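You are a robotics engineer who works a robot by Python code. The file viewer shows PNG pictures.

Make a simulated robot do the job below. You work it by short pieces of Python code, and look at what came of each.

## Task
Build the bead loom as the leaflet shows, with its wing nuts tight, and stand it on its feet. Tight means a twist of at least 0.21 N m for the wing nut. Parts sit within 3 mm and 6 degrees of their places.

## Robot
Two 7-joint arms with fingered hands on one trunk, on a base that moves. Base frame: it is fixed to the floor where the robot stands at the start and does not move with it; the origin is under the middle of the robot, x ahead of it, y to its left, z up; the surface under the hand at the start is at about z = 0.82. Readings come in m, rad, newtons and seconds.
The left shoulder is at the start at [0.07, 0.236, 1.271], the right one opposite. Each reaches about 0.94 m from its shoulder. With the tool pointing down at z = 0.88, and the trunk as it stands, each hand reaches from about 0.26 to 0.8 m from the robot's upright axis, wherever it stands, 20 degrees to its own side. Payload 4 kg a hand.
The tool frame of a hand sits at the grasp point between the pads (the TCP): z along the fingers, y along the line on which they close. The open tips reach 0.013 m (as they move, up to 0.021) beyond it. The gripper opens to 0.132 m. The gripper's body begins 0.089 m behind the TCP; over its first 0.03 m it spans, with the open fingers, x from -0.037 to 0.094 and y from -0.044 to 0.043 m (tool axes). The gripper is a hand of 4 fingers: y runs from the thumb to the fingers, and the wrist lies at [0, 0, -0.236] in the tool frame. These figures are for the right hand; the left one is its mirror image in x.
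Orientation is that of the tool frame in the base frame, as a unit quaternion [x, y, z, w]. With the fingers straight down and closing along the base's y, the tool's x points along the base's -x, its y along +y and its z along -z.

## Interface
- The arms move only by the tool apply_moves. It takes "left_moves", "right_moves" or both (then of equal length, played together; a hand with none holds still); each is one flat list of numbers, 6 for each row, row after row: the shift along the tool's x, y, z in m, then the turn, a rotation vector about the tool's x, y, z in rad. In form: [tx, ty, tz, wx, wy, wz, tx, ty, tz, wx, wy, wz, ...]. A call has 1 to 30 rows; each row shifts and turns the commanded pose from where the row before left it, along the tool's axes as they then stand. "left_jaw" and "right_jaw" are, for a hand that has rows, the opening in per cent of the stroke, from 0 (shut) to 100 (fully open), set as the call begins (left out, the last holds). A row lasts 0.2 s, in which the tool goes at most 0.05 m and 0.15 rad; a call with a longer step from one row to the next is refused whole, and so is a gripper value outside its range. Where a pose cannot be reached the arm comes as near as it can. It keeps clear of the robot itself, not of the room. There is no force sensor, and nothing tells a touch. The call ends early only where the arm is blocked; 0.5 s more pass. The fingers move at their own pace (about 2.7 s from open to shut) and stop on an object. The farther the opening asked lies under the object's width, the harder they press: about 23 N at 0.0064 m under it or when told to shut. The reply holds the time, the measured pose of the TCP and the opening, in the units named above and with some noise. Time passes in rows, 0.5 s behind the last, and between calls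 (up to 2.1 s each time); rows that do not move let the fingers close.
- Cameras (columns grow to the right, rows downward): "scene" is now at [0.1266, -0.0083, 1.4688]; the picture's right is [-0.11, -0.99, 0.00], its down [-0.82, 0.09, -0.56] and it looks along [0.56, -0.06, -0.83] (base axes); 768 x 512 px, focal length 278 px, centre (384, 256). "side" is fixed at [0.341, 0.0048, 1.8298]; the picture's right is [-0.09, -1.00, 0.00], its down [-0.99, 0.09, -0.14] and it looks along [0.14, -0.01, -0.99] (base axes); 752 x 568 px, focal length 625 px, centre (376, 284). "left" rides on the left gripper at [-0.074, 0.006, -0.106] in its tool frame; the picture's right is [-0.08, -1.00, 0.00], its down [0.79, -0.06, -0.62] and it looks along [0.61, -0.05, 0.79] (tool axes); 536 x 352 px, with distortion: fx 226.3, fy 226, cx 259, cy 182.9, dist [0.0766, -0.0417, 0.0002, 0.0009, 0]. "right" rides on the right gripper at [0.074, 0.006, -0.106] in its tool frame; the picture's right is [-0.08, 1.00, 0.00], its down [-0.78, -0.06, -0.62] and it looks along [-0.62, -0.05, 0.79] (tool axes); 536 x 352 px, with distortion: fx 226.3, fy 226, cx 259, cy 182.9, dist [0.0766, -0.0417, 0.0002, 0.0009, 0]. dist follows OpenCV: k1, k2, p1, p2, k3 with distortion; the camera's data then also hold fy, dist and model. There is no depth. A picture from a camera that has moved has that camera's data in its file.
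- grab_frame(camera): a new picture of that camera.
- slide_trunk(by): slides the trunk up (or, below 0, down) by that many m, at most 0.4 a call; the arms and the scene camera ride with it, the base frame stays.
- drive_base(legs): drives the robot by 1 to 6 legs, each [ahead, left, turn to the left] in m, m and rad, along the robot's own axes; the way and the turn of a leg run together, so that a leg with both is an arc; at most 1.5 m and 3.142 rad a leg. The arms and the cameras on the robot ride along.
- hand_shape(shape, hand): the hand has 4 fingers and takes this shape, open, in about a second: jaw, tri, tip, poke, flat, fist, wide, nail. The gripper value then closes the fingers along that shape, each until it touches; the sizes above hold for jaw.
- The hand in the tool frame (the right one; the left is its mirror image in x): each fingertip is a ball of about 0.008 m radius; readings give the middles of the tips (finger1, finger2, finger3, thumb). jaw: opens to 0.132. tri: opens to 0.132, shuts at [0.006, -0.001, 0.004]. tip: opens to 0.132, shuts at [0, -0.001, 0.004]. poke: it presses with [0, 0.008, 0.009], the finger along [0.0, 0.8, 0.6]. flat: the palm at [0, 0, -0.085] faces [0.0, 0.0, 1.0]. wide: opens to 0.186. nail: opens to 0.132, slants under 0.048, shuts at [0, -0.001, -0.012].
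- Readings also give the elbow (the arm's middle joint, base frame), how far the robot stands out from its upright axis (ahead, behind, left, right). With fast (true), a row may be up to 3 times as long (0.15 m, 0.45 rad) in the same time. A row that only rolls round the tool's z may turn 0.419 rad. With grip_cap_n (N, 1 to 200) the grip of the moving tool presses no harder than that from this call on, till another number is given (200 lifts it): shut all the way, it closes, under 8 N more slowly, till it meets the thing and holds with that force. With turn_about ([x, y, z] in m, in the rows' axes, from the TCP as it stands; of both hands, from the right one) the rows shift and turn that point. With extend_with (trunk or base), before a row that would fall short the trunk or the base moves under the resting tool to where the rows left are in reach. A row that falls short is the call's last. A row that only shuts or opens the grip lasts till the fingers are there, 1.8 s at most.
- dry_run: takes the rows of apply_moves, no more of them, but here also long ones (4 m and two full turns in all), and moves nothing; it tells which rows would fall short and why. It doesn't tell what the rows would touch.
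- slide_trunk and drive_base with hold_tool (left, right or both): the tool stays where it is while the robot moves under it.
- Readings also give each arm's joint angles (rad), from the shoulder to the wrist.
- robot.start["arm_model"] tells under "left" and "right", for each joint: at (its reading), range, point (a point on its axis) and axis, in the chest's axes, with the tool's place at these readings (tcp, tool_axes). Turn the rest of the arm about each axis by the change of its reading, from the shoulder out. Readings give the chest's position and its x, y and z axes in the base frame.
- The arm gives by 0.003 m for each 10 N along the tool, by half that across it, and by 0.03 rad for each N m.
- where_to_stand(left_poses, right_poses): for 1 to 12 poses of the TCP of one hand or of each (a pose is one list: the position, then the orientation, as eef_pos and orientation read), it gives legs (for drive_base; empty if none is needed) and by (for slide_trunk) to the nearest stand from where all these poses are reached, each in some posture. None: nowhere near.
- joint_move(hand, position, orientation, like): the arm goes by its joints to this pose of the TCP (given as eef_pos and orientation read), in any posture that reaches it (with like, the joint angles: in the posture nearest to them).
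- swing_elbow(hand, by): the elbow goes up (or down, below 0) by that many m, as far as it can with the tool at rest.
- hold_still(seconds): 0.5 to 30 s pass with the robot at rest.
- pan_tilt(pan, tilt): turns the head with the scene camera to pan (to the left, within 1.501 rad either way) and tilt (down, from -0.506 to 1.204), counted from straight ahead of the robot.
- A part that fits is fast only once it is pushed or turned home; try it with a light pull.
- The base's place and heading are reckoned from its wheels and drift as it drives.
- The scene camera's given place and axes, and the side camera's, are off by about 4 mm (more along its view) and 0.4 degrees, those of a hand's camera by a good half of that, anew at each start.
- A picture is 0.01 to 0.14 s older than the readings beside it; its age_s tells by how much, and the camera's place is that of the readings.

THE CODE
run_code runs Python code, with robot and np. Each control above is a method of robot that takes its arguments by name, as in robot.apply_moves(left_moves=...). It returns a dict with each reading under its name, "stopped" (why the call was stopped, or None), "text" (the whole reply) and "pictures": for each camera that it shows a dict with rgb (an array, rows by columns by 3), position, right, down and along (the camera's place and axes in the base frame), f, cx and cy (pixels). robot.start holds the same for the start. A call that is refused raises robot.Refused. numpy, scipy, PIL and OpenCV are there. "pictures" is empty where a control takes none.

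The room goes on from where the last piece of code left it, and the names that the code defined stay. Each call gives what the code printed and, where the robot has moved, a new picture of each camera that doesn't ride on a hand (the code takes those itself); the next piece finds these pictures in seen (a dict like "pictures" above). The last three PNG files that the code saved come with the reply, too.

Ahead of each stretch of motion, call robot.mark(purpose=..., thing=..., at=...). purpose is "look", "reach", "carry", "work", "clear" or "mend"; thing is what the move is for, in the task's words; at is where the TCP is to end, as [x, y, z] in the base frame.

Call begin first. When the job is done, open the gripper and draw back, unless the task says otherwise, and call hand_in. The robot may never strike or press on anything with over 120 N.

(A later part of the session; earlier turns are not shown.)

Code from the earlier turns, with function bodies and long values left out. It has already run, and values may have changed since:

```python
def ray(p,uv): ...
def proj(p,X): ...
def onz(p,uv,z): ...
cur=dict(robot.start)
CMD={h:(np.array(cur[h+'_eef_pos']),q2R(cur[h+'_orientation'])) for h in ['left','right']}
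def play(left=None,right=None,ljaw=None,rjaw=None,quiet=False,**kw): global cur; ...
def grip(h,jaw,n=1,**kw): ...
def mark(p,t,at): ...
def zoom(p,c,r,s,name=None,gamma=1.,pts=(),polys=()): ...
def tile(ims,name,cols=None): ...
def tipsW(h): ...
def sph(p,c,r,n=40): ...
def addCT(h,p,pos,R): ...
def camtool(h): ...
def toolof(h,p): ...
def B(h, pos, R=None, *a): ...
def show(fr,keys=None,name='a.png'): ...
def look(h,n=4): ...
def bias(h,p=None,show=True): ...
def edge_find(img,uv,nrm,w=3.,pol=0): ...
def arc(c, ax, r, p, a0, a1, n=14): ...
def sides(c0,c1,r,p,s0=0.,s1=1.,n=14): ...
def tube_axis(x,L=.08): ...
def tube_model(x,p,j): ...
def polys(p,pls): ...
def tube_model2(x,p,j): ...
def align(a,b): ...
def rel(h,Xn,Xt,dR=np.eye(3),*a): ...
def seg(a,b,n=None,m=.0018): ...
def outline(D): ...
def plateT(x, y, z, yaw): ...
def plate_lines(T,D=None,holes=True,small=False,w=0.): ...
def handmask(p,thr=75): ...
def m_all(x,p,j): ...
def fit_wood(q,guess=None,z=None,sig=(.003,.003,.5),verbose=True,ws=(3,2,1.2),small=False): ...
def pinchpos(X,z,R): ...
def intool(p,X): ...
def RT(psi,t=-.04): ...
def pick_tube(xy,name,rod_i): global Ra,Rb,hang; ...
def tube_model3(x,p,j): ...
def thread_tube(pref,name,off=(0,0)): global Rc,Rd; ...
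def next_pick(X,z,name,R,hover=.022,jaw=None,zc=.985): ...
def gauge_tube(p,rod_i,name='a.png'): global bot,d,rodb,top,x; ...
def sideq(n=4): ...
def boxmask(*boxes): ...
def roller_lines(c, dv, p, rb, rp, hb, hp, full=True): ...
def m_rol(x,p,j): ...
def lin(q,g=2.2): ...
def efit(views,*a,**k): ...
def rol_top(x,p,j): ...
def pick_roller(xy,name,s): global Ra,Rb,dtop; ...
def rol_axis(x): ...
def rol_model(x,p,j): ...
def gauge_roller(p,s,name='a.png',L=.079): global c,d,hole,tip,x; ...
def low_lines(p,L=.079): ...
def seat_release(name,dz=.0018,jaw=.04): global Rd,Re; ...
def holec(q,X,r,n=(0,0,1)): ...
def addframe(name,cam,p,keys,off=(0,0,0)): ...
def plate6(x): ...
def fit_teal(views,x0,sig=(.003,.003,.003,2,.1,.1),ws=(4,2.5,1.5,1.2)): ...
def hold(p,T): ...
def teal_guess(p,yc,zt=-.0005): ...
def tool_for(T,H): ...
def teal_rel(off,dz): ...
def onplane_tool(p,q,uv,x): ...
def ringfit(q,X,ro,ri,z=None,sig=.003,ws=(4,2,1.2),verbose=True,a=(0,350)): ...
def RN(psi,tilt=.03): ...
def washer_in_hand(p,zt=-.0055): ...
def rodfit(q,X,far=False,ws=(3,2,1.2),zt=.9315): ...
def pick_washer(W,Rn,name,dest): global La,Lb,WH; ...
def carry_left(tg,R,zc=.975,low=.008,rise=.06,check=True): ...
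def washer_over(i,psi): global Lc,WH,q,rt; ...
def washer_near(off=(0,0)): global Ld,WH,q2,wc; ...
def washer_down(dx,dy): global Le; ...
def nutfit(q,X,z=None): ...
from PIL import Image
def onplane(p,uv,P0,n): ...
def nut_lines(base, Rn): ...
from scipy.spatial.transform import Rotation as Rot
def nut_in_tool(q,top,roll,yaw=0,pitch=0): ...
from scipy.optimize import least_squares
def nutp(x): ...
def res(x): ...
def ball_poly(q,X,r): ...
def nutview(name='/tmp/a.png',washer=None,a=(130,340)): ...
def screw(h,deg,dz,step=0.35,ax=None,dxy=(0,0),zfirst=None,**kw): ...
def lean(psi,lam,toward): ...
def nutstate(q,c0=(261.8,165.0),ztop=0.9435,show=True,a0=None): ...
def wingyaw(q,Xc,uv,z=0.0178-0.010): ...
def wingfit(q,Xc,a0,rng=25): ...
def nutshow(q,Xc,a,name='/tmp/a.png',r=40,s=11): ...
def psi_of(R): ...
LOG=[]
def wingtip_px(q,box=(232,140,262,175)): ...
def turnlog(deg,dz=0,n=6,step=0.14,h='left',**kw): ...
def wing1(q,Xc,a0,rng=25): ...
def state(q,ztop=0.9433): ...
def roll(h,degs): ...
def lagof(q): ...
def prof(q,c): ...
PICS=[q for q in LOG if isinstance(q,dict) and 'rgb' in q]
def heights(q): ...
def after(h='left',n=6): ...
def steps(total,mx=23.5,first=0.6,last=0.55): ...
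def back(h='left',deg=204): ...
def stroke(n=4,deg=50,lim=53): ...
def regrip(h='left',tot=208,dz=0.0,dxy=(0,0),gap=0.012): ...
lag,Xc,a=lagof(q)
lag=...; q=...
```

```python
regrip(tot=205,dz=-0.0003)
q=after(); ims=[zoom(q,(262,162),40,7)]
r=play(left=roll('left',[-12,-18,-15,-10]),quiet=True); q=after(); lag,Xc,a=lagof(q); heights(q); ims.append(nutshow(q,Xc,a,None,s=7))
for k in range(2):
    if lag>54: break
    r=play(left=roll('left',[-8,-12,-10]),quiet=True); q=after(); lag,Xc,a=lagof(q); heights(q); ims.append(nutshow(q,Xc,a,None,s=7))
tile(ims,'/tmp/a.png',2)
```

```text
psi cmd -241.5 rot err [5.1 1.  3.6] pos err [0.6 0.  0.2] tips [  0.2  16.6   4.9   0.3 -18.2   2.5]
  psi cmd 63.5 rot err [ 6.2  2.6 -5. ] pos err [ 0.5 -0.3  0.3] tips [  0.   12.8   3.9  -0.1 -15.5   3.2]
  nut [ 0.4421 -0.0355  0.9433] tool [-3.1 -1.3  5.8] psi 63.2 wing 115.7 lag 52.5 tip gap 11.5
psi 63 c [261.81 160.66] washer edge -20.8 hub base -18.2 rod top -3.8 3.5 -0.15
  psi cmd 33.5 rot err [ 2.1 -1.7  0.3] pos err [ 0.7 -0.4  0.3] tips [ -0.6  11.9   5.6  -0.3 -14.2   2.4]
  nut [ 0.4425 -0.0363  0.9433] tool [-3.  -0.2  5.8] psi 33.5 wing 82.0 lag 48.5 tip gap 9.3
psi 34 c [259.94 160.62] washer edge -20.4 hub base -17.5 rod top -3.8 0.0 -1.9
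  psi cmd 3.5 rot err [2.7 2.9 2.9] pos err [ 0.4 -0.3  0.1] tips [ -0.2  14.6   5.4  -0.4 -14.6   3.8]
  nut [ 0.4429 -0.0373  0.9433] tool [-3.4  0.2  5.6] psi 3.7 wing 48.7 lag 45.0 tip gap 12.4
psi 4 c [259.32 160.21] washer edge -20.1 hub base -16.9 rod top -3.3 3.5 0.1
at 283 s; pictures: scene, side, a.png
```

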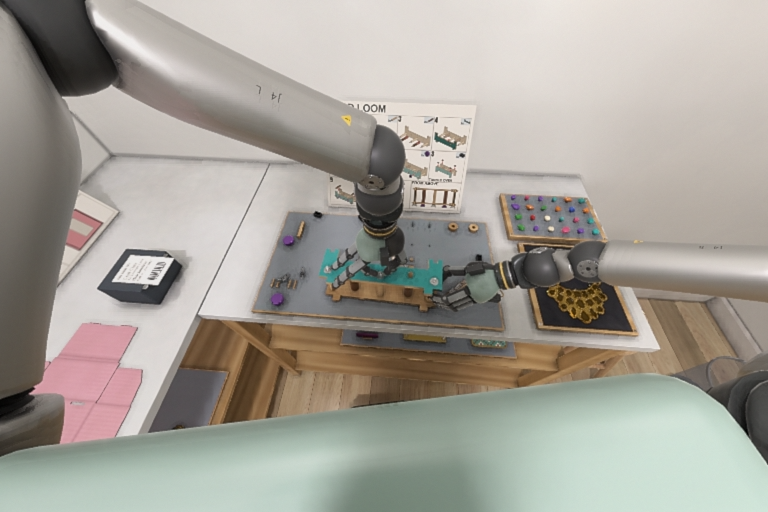

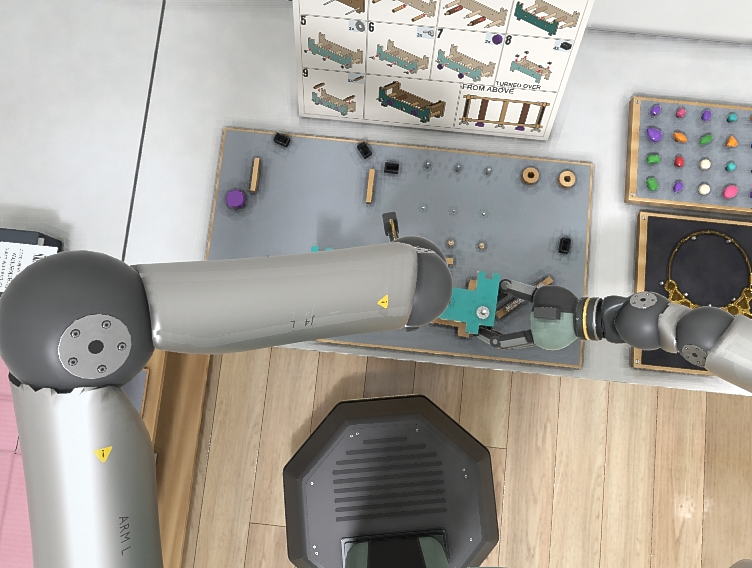

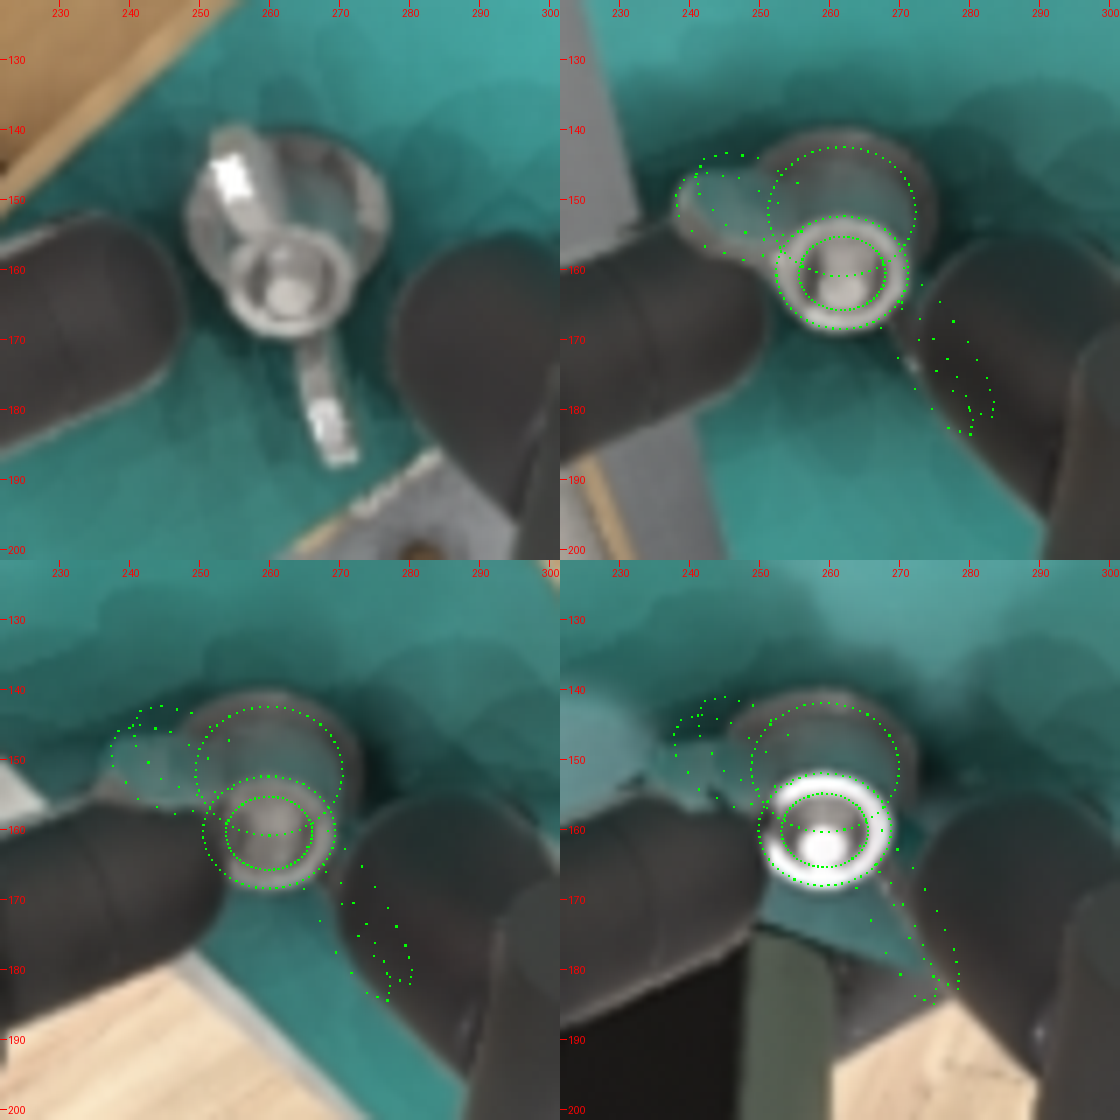

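```python
def nutshow2(q,ztop,lags,r=30,s=12,gamma=0.6):
    Xc,T,c=nutstate(q,(260.5,161),ztop,show=False); ps=psi_of(q['tool'][1]); pls=[]
    for l in lags:
        d=Rot.from_euler('z',ps+l,degrees=True).as_matrix()
        pls+=[nut_lines(Xc-[0,0,0.01],d)[k] for k in (0,2)]
    dens=[np.concatenate([np.linspace(p[i],p[i+1],3) for i in range(len(p)-1)]) for p in pls]
    return zoom(q,(258,162),r,s,gamma=gamma,polys=polys(q,dens))
q=look('left',8)
tile([nutshow2(PICS[-3],0.9403,[55]),nutshow2(PICS[-2],0.9403,[58]),nutshow2(q,0.9403,[62]),zoom(q,(258,162),30,12,gamma=0.5)],'/tmp/a.png',2)
print(cur['text'])
```

```text
t: 283.5
left_eef_pos: [0.4389, -0.0379, 0.9484]
left_orientation: [-0.032, 0.999, 0.002, -0.002]
left_opening: 0.0117
left_shape: tip
left_fingertips: [[-0.0228, 0.0982, -0.0084], [-0.0002, 0.0146, 0.0054], [0.0225, 0.0991, -0.0085], [-0.0004, -0.0146, 0.0038]]
left_joint angles: [2.049, -0.017, -2.136, 1.834, -0.908, 0.328, -1.255]
left_elbow: [0.3848, 0.2044, 1.4152]
right_eef_pos: [0.4121, -0.1587, 0.8822]
right_orientation: [-0.564, 0.675, 0.304, 0.367]
right_opening: 0.0062
right_shape: jaw
right_fingertips: [[0.0224, 0.0099, 0.0051], [-0.0004, 0.0127, 0.0054], [-0.022, 0.0113, 0.0058], [0.0006, -0.0131, 0.0046]]
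right_joint angles: [1.426, 1.293, -2.152, 2.068, -0.201, 0.332, -0.737]
right_elbow: [0.1857, -0.5633, 1.2361]
left joints allow a turn about the tool's z of: [1.92, -4.363]
trunk travel left (down, up): [-0.75, 0.19]
robot x, y, heading: [0.0014, 0.0018, 0.002]
stands out: [0.54, 0.288, 0.302, 0.642]
chest position: [0.004, -0.003, 1.2696]
chest axes: [[1.0, 0.0, -0.0027], [0.0, 1.0, 0.0019], [0.0027, -0.0019, 1.0]]
head pan, tilt: [-0.112, 0.97]
at 283 s; pictures: a.png
```

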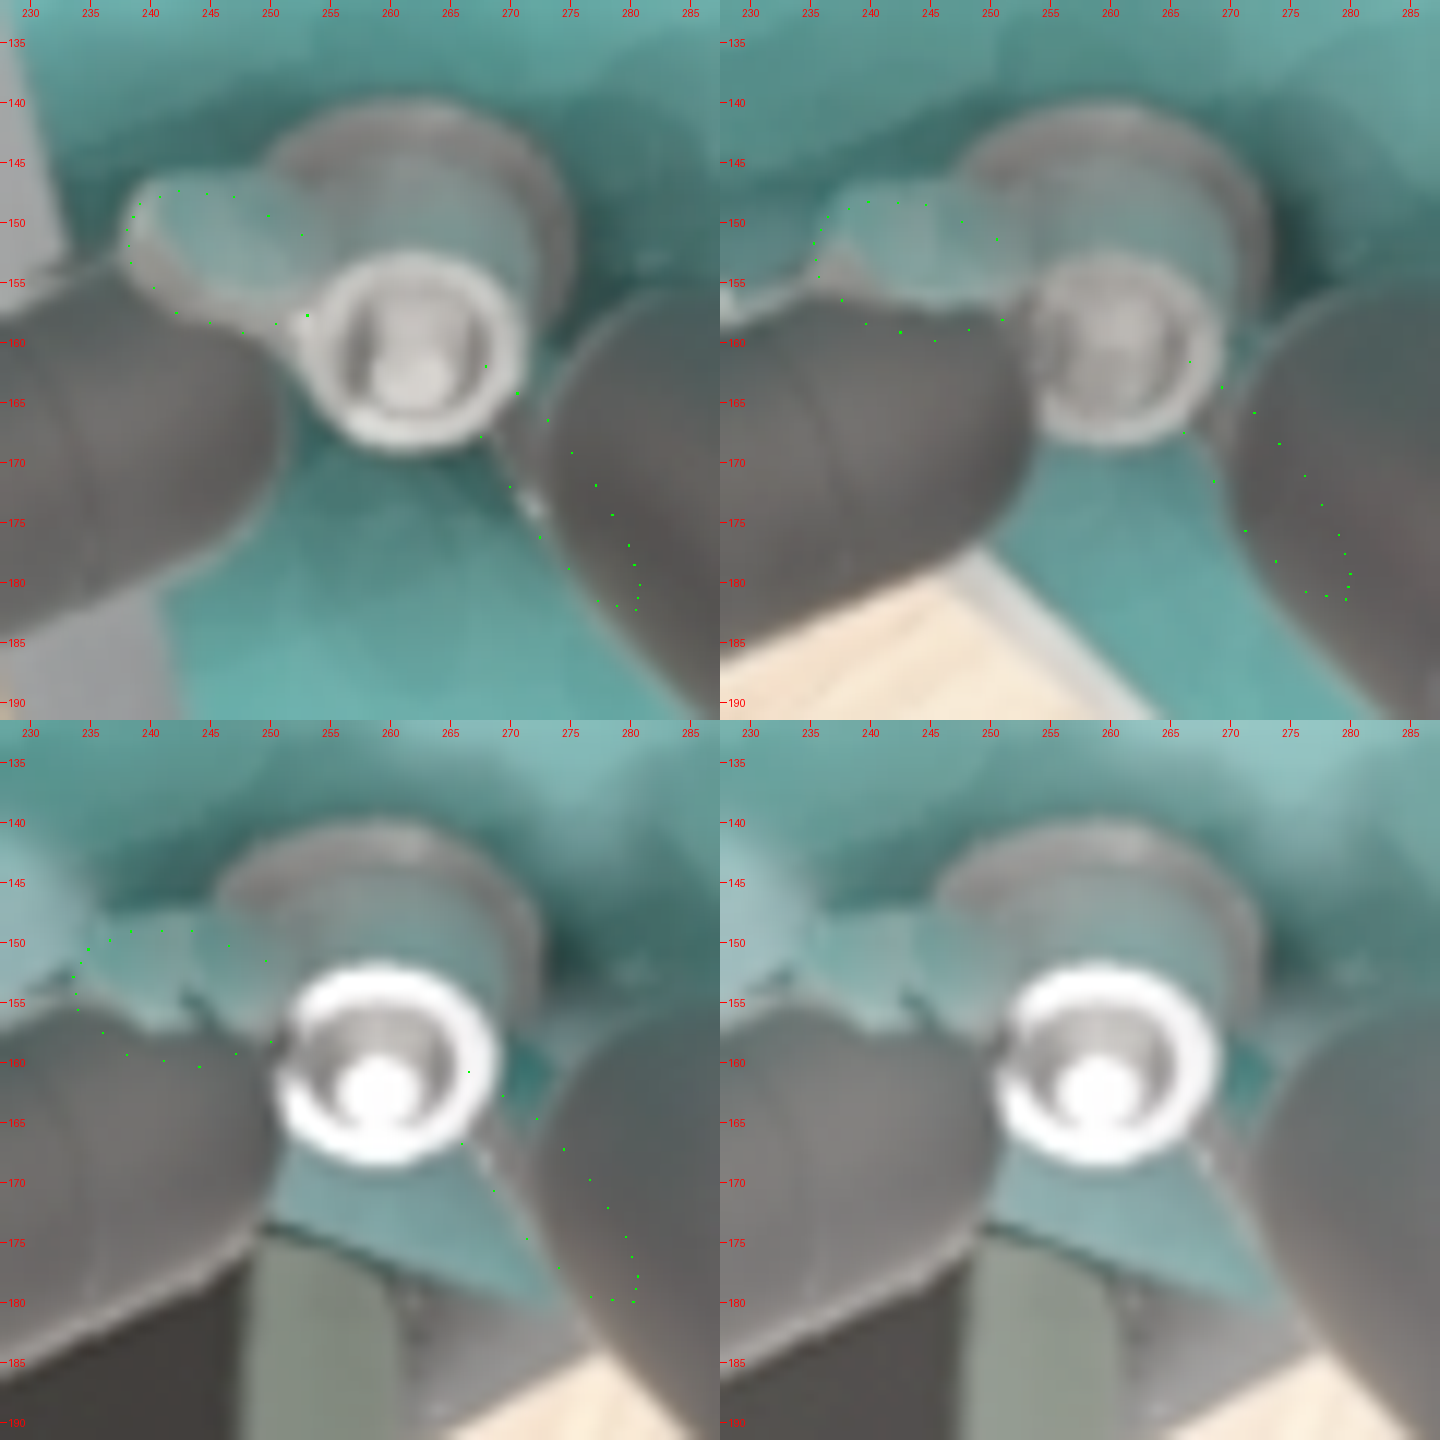

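```python
Q0=q
r=play(left=screw('left',-30,-0.0012,0.13)); q=after(n=8)
tile([nutshow2(Q0,0.9403,[62]),nutshow2(q,0.9403,[66])],'/tmp/a.png',2)
```

```text
left t=284.9 pos [ 0.4403 -0.0382  0.9471] err mm [ 1.2 -0.7 -0.5] rot mrad [1.6 3.1 2.4] open 0.0112 q [2.098, -0.047, -2.196, 1.843, -0.824, 0.351, -1.744]
  psi cmd -26.5 rot err [2.9 3.  2.4] pos err [ 0.9 -0.2 -0.3] tips [ -0.6  14.3   5.9   0.1 -16.2   3.9]
at 285 s; pictures: scene, side, a.png
```

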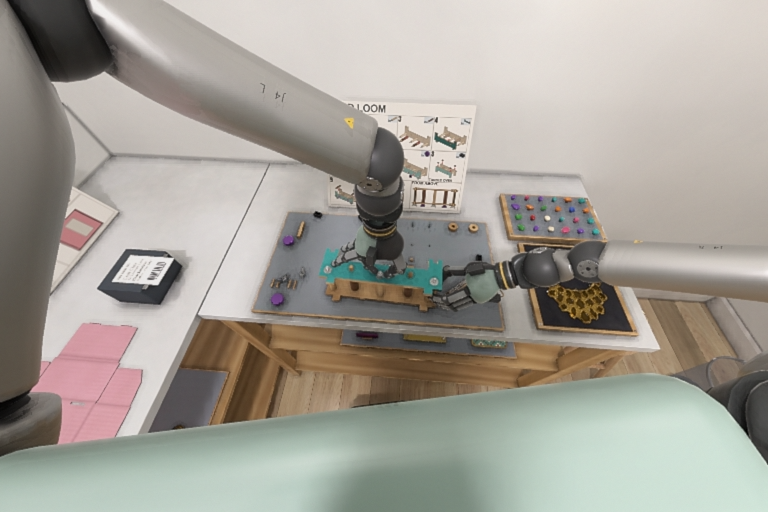

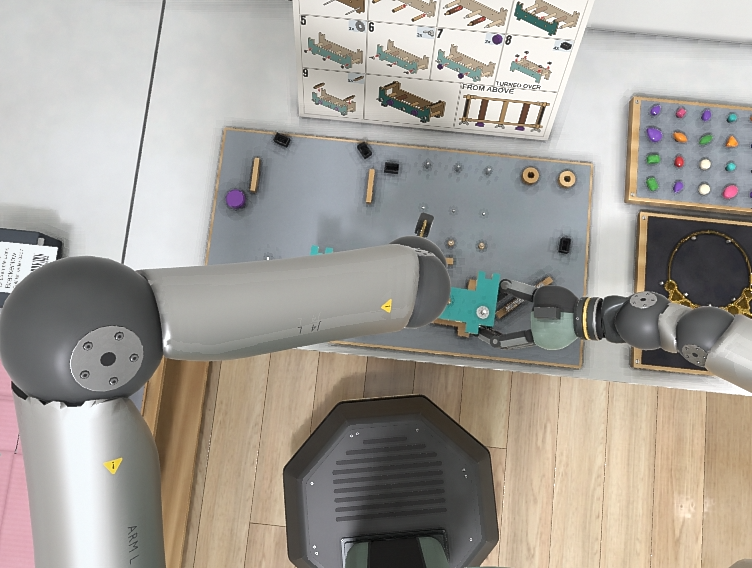

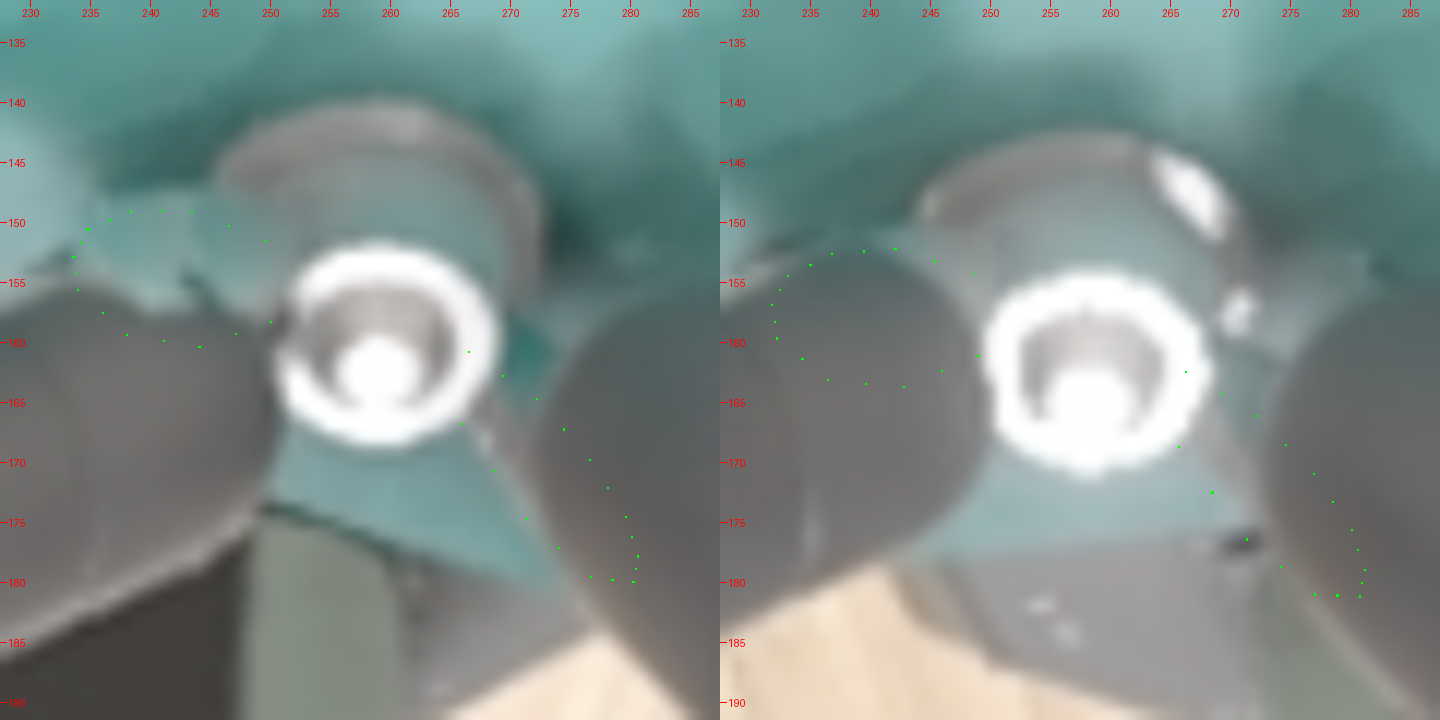

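```python
import cv2
def springback(qa,qb,mask=None,verbose=True):
    """small rigid motion of the hand from qa to qb, from features on the teal (z=.93), mat and floor; returns world rotvec mrad"""
    ga=cv2.cvtColor(np.clip(qa['rgb'],0,255).astype(np.uint8),cv2.COLOR_RGB2GRAY); gb=cv2.cvtColor(np.clip(qb['rgb'],0,255).astype(np.uint8),cv2.COLOR_RGB2GRAY)
    m=np.full(ga.shape,255,np.uint8) if mask is None else mask
    P=cv2.goodFeaturesToTrack(ga,400,0.01,6,mask=m,blockSize=7)
    Q,st,er=cv2.calcOpticalFlowPyrLK(ga,gb,P,None,winSize=(15,15),maxLevel=1,criteria=(3,60,0.001))
    P=P[st[:,0]==1,0]; Q=Q[st[:,0]==1,0]
    return P,Q
Q1=look('left',10)
r=grip('left',0.044)
Q2=after(n=10)
print('Q1',Rot.from_matrix(Q1['tool'][1]@Q1['cmd'][1].T).as_rotvec()*1e3)
P,Q=springback(Q1,Q2)
im=np.clip(Q2['rgb'],0,255).astype(np.uint8); im=cv2.resize(im,None,fx=2.5,fy=2.5,interpolation=cv2.INTER_CUBIC)
for a,b in zip(P,Q):
    if np.linalg.norm(a-b)<5:
        cv2.line(im,tuple((a*2.5).astype(int)),tuple((a*2.5+(b-a)*15).astype(int)),(255,0,0),1); cv2.circle(im,tuple((a*2.5).astype(int)),2,(255,255,0),-1)
Image.fromarray(im).save('/tmp/a.png')
Xc,T,c=nutstate(Q2,(259,162),0.9403); a=wingfit(Q2,Xc,40,35); print('wing',a); nutshow(Q2,Xc,a,'/tmp/b.png')
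```

```text
left t=285.8 pos [ 0.4388 -0.038   0.9476] err mm [-0.3 -0.5  0. ] rot mrad [3.5 2.6 2.4] open 0.0439 q [2.098, -0.047, -2.196, 1.845, -0.822, 0.351, -1.745]
  psi cmd -26.5 rot err [3.  3.4 2.2] pos err [ 0.   0.  -0.1] tips [  0.   31.1   4.7  -0.2 -32.1   3.7]
Q1 [2.9414 3.0112 2.3528]
ring px [259.02 163.07] r 9.64 world [ 0.4395 -0.0374  0.9403] tool mm [-0.37  0.18  7.2 ] | hand rot err mrad [3.  3.4 2.2] pos err [ 0.   0.  -0.1] tips [  0.   31.1   4.7  -0.2 -32.1   3.7]
wing 46.5
at 286 s; pictures: scene, side, a.png, b.png
```

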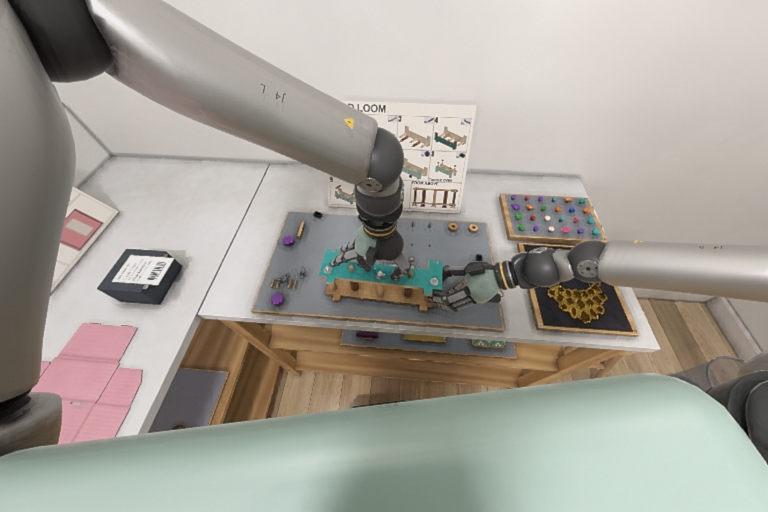

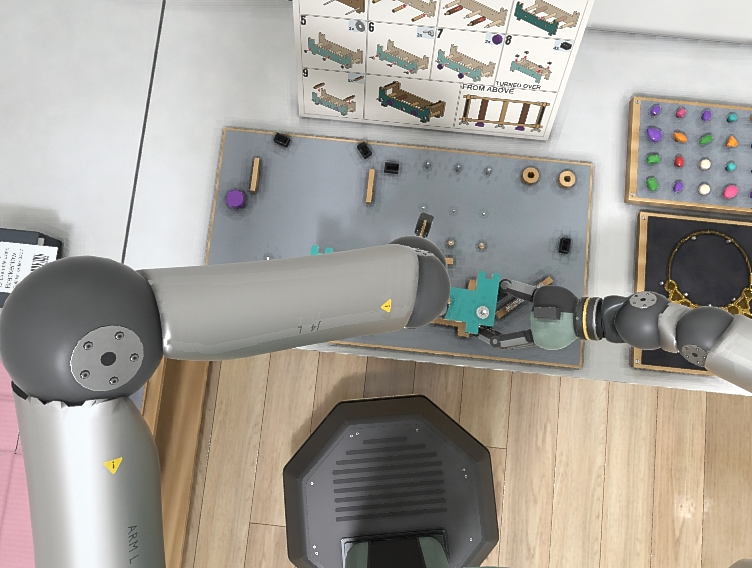

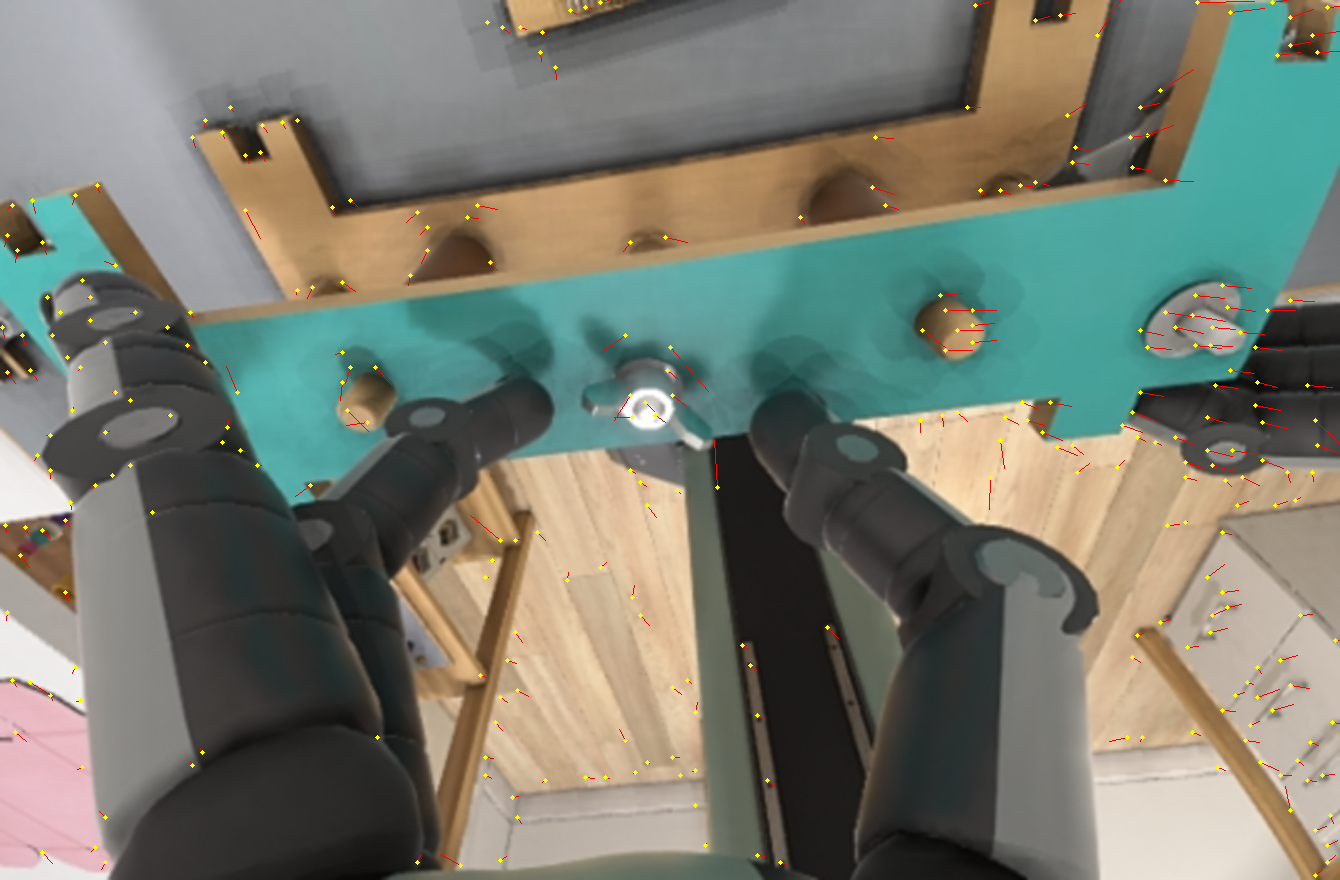

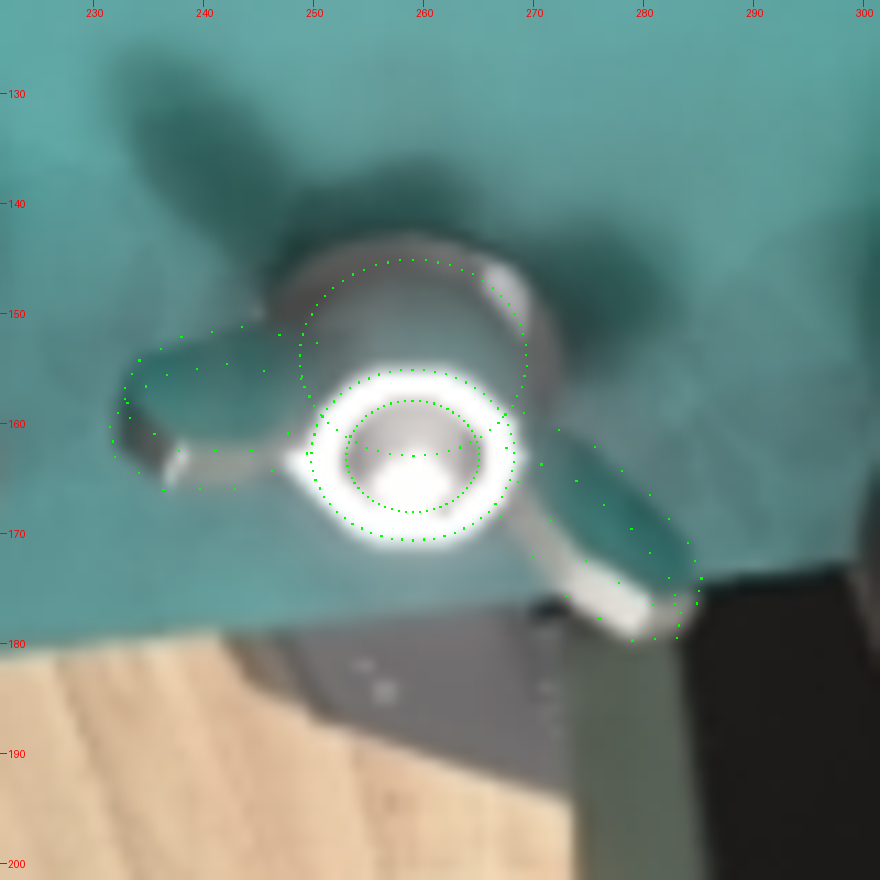

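```python
def hand_motion(qa,qb,boxes,verbose=True):
    """boxes: list of (x0,y0,x1,y1,z) static regions in picture a; returns shift (mm, at the TCP) and turn (mrad) of the hand from a to b"""
    Xs=[];Us=[]
    ga=cv2.cvtColor(np.clip(qa['rgb'],0,255).astype(np.uint8),cv2.COLOR_RGB2GRAY); gb=cv2.cvtColor(np.clip(qb['rgb'],0,255).astype(np.uint8),cv2.COLOR_RGB2GRAY)
    for x0,y0,x1,y1,z in boxes:
        m=np.zeros(ga.shape,np.uint8); m[y0:y1,x0:x1]=255
        P=cv2.goodFeaturesToTrack(ga,40,0.03,5,mask=m,blockSize=7)
        if P is None: continue
        Q,st,er=cv2.calcOpticalFlowPyrLK(ga,gb,P,None,winSize=(17,17),maxLevel=1,criteria=(3,80,0.0005))
        for a,b,s in zip(P[:,0],Q[:,0],st[:,0]):
            if s and np.linalg.norm(a-b)<6:
                d=ray(qa,a)
                X=onz(qa,a,z) if (z is not None and d[2]<-0.1) else np.array(qa['position'])+2.0*d
                Xs.append(X); Us.append(b-a)
    Xs=np.array(Xs); Us=np.array(Us); pt=qa['tool'][0]; U0=np.array([proj(qa,X) for X in Xs])
    def f(x):
        Rm=Rot.from_rotvec(x[3:]*1e-3).as_matrix()
        Y=(Xs-pt-x[:3]*1e-3)@Rm+pt
        return (np.array([proj(qa,X) for X in Y])-U0-Us).ravel()
    r=least_squares(f,np.zeros(6),loss='soft_l1',f_scale=0.1,diff_step=None,x_scale=1.0)
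    C=np.linalg.inv(r.jac.T@r.jac)*np.median(np.abs(r.fun))**2*2.2
    if verbose: print('n',len(Xs),'shift mm',r.x[:3].round(2),'turn mrad',r.x[3:].round(2),'sd',np.sqrt(np.diag(C)).round(2),'med res',np.median(np.abs(r.fun)).round(3))
    return r.x
boxes=[(185,0,260,35,0.845),(470,195,534,300,0.0),(190,225,275,345,0.0),(0,200,22,310,0.5),(440,200,480,300,0.0)]
hand_motion(Q1,Q2,boxes)
hand_motion(Q1,Q2,boxes+[(75,40,125,70,0.84),(380,0,440,50,0.84)])
print(Q1['tool'][0],Q2['tool'][0])
```

```text
n 88 shift mm [ 0.23  0.5  -1.51] turn mrad [ 0.18  0.08 -1.57] sd [0.08 0.11 0.52 0.28 0.35 0.22] med res 0.172
n 102 shift mm [ 0.16  0.42 -0.71] turn mrad [-0.05 -0.37 -1.68] sd [0.04 0.06 0.11 0.19 0.19 0.16] med res 0.145
[ 0.44   -0.0377  0.9473] [ 0.4391 -0.0374  0.9475]
at 286 s; pictures: none, as the robot has not moved
```

```python
def loom_yaw_px(S):
    return None
mark('work','wing nut (check that it is tight)',CMD['left'][0])
pt,Rt=Q2['tool']; d=Rt@np.array([T[0],T[1]+0.0018,0]); print(d)
ls=screw('left',42,0,0.145,dxy=d[:2]*0.7)
r=play(left=ls,right=[CMD['right']]*len(ls),rjaw=0.05)
r=grip('left',0.012)
qa=after(n=8); Ra=look('right',6)
r=play(left=roll('left',[-6,-8,-8,-6]))
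qb=after(n=8); Rb=look('right',6)
tile([zoom(qa,(258,162),30,10,gamma=0.6),nutshow2(qb,0.9403,[59],s=10),zoom(Ra,(260,150),100,3),zoom(Rb,(260,150),100,3)],'/tmp/a.png',2)
```

```text
[0.0012 0.0016 0.    ]
left t=287.4 pos [ 0.4413 -0.0373  0.9478] err mm [ 1.3 -1.   0.2] rot mrad [4.7 3.6 2. ] open 0.0441 q [2.023, 0.002, -2.11, 1.829, -0.946, 0.312, -1.066]
right t=287.4 pos [ 0.4125 -0.1584  0.8821] err mm [-1.5  0.9  0.1] rot mrad [-1.2 -1.6 -3.2] open 0.0485 q [1.426, 1.293, -2.152, 2.068, -0.199, 0.332, -0.737]
left t=289.1 pos [ 0.441  -0.037   0.9479] err mm [ 1.  -0.7  0.3] rot mrad [4.7 3.6 0.1] open 0.0107 q [2.023, 0.0, -2.11, 1.829, -0.948, 0.312, -1.07]
  psi cmd 15.5 rot err [4.8 3.6 0.3] pos err [0.9 0.1 0.3] tips [  0.5   7.3   3.3   0.5 -11.2   1.1]
left t=290.4 pos [ 0.4409 -0.0375  0.9477] err mm [ 0.9 -1.2  0.1] rot mrad [ 1.3 -1.4  3.5] open 0.0118 q [2.07, -0.023, -2.162, 1.843, -0.869, 0.332, -1.524]
  psi cmd -12.5 rot err [0.1 0.4 2.9] pos err [ 0.6 -0.4  0.4] tips [  0.1  15.1   6.4   0.2 -17.8   4.2]
at 290 s; pictures: scene, side, a.png
```

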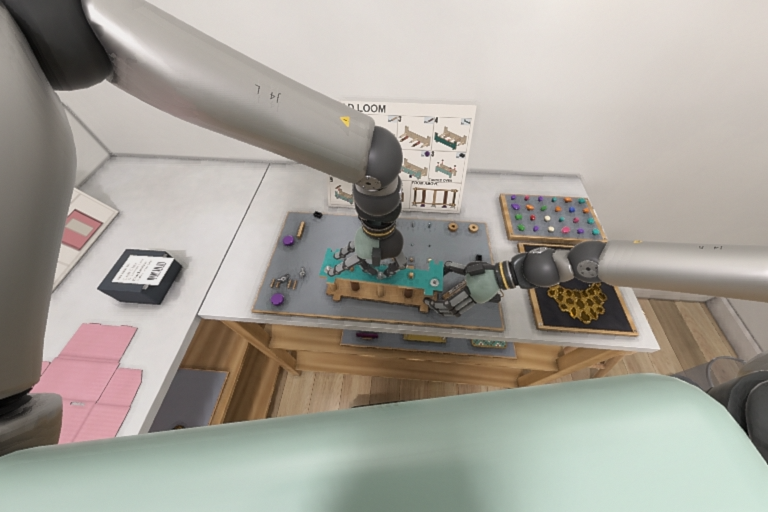

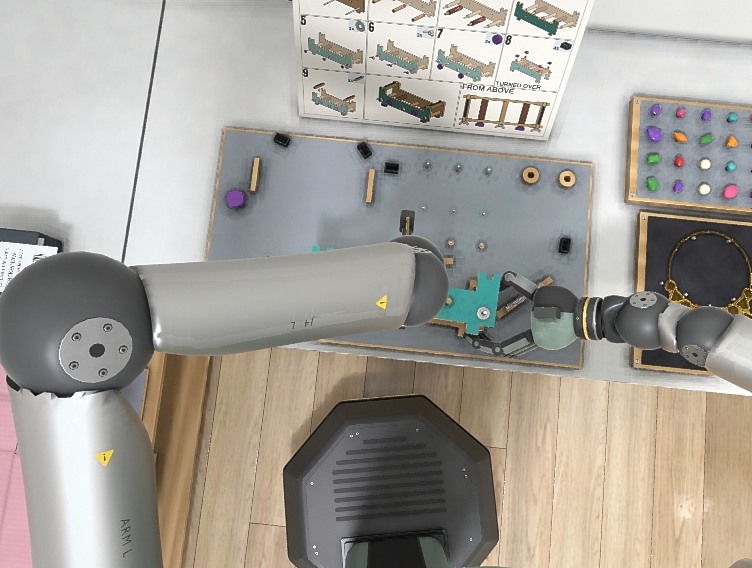

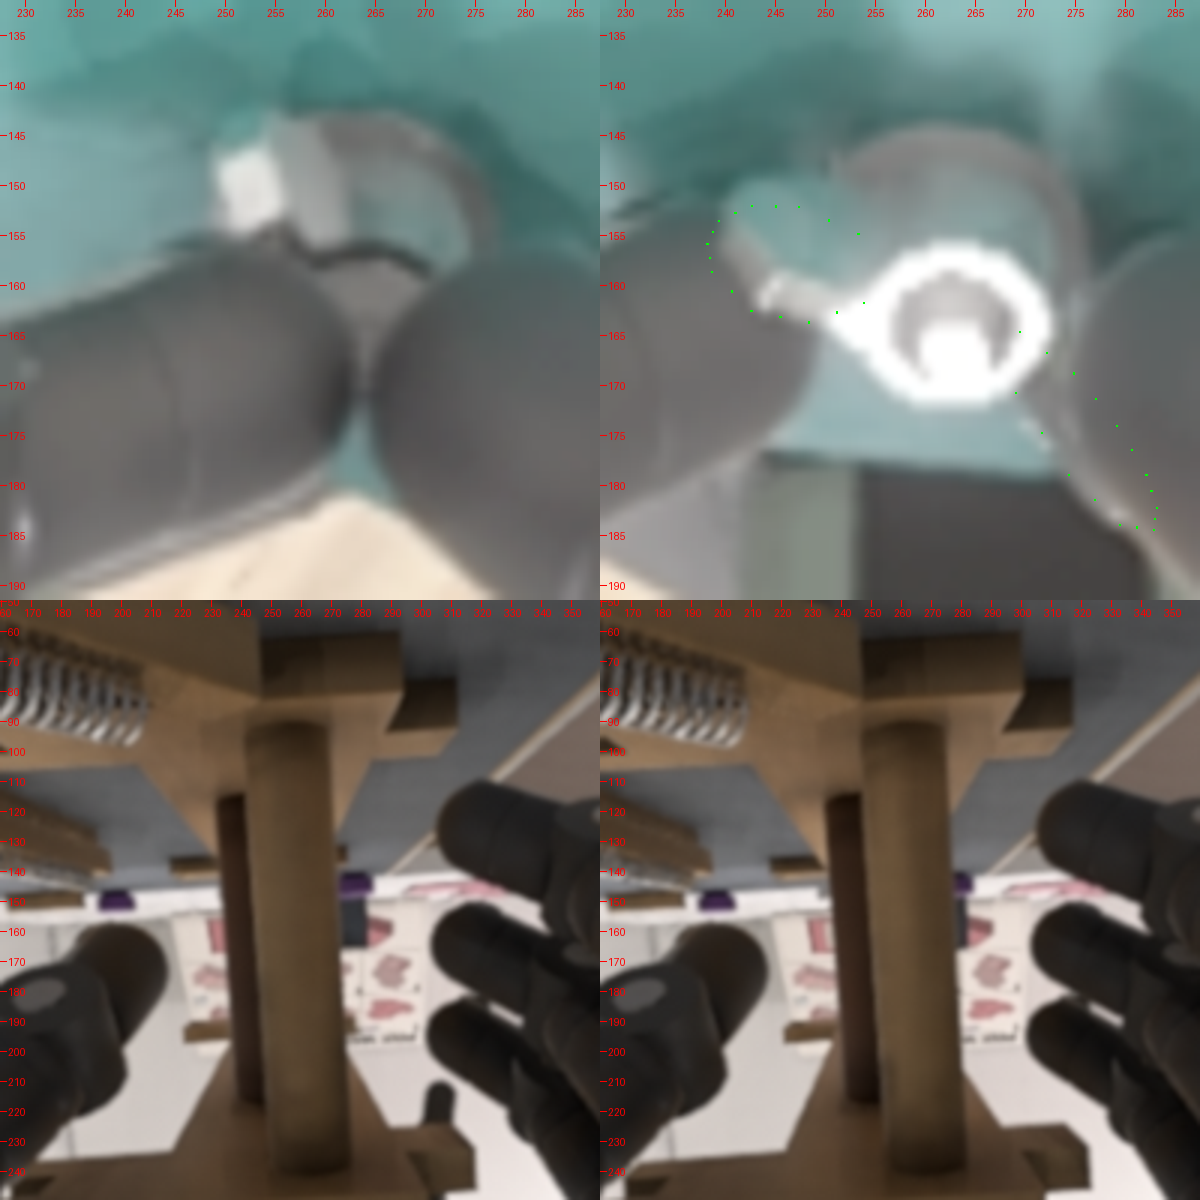

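```python
r=play(left=roll('left',[-2.5,-3,-2.5]))
qc=after(n=8); Rc_=look('right',6)
tile([nutshow2(qb,0.9403,[55],s=10),nutshow2(qc,0.9403,[60],s=10),zoom(Rb,(260,150),100,3),zoom(Rc_,(260,150),100,3)],'/tmp/a.png',2)
```

```text
left t=291.7 pos [ 0.4409 -0.0371  0.9475] err mm [ 0.9 -0.8 -0.1] rot mrad [ 5.2 -2.2 -0.3] open 0.0119 q [2.084, -0.035, -2.18, 1.847, -0.848, 0.335, -1.653]
  psi cmd -20.5 rot err [ 4.5 -3.3 -0. ] pos err [ 0.7  0.  -0.2] tips [ -0.1  14.4   4.8  -0.2 -15.3   3.3]
at 292 s; pictures: scene, side, a.png
```

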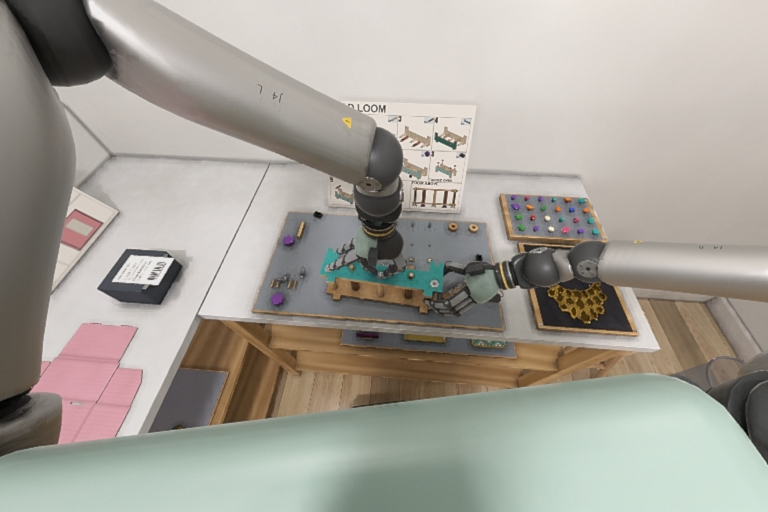

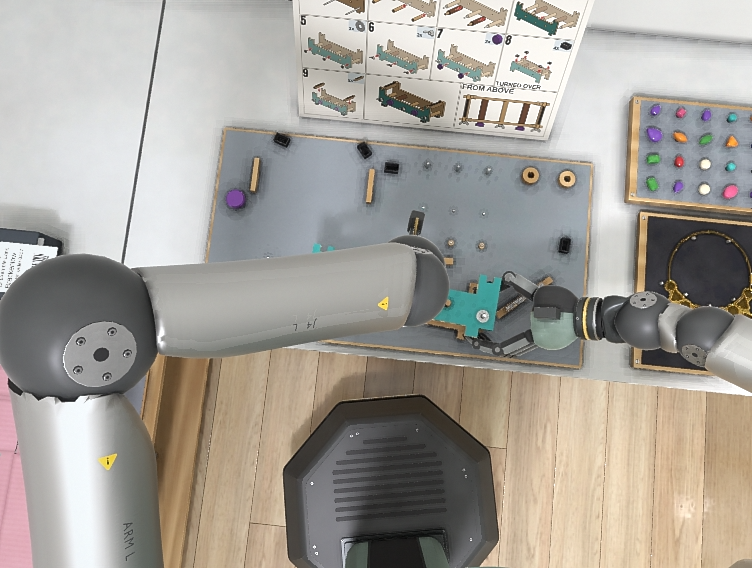

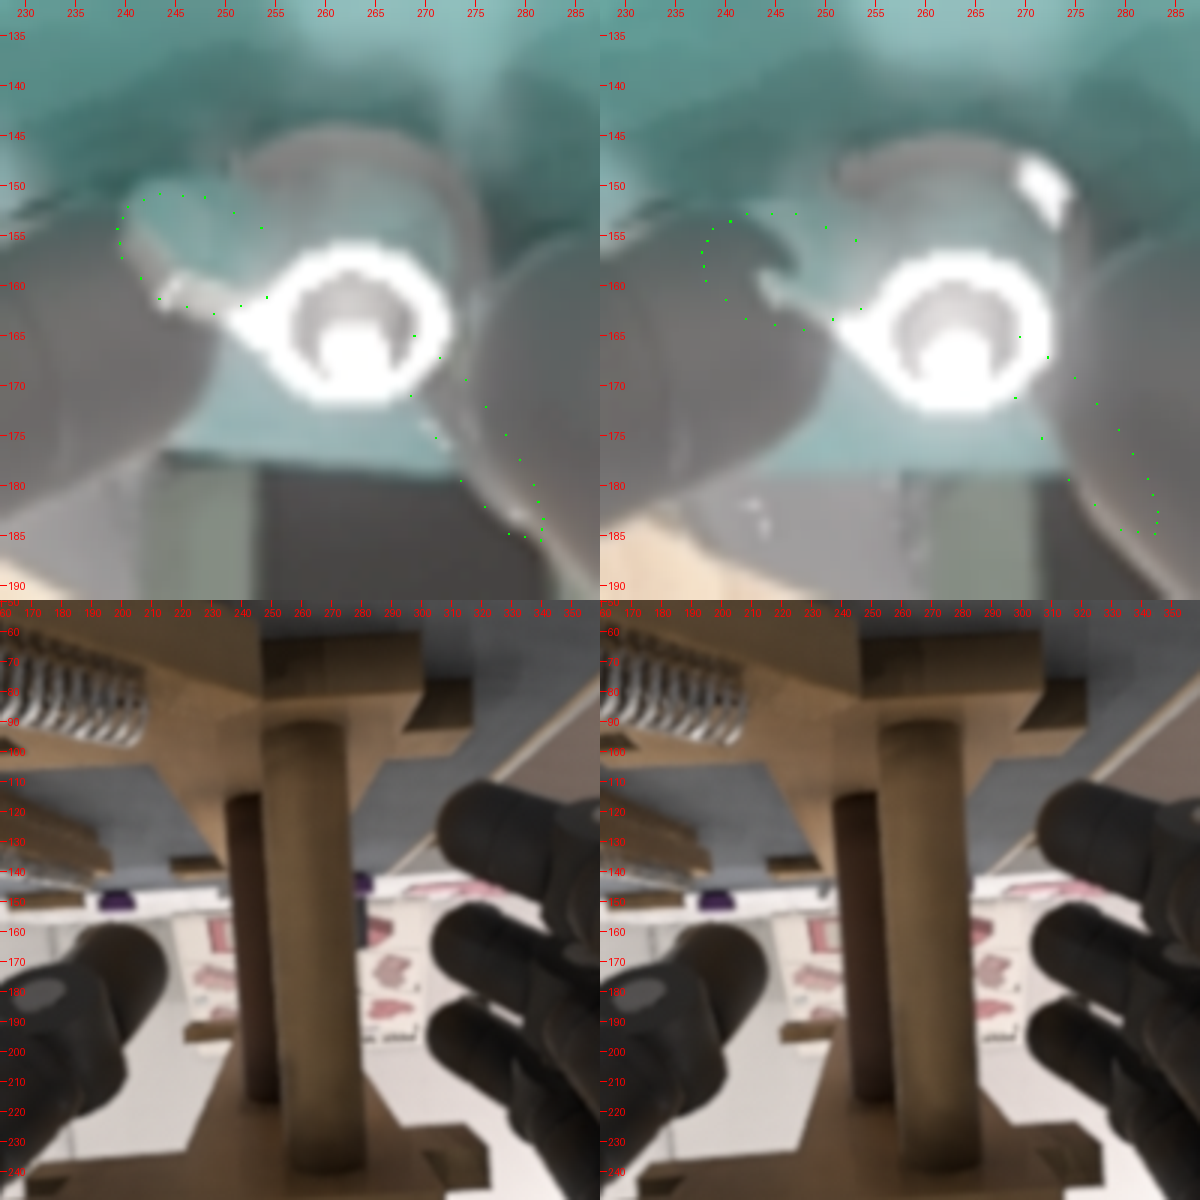

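```python
def diffim(qa,qb,s=1.5):
    a=cv2.cvtColor(np.clip(qa['rgb'],0,255).astype(np.uint8),cv2.COLOR_RGB2GRAY).astype(float); b=cv2.cvtColor(np.clip(qb['rgb'],0,255).astype(np.uint8),cv2.COLOR_RGB2GRAY).astype(float)
    a=255*(a/255)**0.6; b=255*(b/255)**0.6
    im=np.dstack([a,b,b]).astype(np.uint8); return Image.fromarray(im).resize((int(536*s),int(352*s)),Image.LANCZOS)
tile([diffim(Q1,Q2,2.2),diffim(qb,qc,2.2)],'/tmp/a.png',1)
for q_ in (Q1,Q2,qb,qc): print(q_['tips'].ravel()*1e3)
for t in LOG[-8:]:
    if isinstance(t,tuple): print(str(t)[:150])
```

```text
[-22.9  97.9  -7.9  -0.6  14.3   5.9  23.   99.9 -11.    0.1 -16.2   3.9]
[-22.9  97.9  -7.9   0.   31.1   4.7  22.7 102.  -11.6  -0.2 -32.1   3.7]
[-22.8  99.7 -10.2   0.1  15.1   6.4  23.4 103.5 -11.7   0.2 -17.8   4.2]
[-22.8  99.7 -10.2  -0.1  14.4   4.8  23.4 103.5 -11.7  -0.2 -15.3   3.3]
({'stopped': None, 'text': "t: 282.4\nleft_eef_pos: [0.4403, -0.0387, 0.9486]\nleft_orientation: [-0.288, 0.958, 0.001, 0.001]\nleft_opening: 0.0113\n
({'stopped': None, 'text': "t: 283.5\nleft_eef_pos: [0.4389, -0.0379, 0.9484]\nleft_orientation: [-0.032, 0.999, 0.002, -0.002]\nleft_opening: 0.0117\
({'stopped': None, 'text': "t: 284.9\nleft_eef_pos: [0.4403, -0.0382, 0.9471]\nleft_orientation: [0.228, 0.974, 0.001, -0.002]\nleft_opening: 0.0112\n
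({'stopped': None, 'text': "t: 285.8\nleft_eef_pos: [0.4388, -0.038, 0.9476]\nleft_orientation: [0.228, 0.974, 0.002, -0.002]\nleft_opening: 0.0439\nl
({'stopped': None, 'text': "t: 287.4\nleft_eef_pos: [0.4413, -0.0373, 0.9478]\nleft_orientation: [-0.136, 0.991, 0.003, -0.002]\nleft_opening: 0.0441\
({'stopped': None, 'text': "t: 289.1\nleft_eef_pos: [0.441, -0.037, 0.9479]\nleft_orientation: [-0.135, 0.991, 0.003, -0.002]\nleft_opening: 0.0107\nl
({'stopped': None, 'text': "t: 290.4\nleft_eef_pos: [0.4409, -0.0375, 0.9477]\nleft_orientation: [0.107, 0.994, 0.001, 0.0]\nleft_opening: 0.0118\nlef
({'stopped': None, 'text': "t: 291.7\nleft_eef_pos: [0.4409, -0.0371, 0.9475]\nleft_orientation: [0.178, 0.984, 0.003, 0.0]\nleft_opening: 0.0119\nlef
at 292 s; pictures: a.png
```

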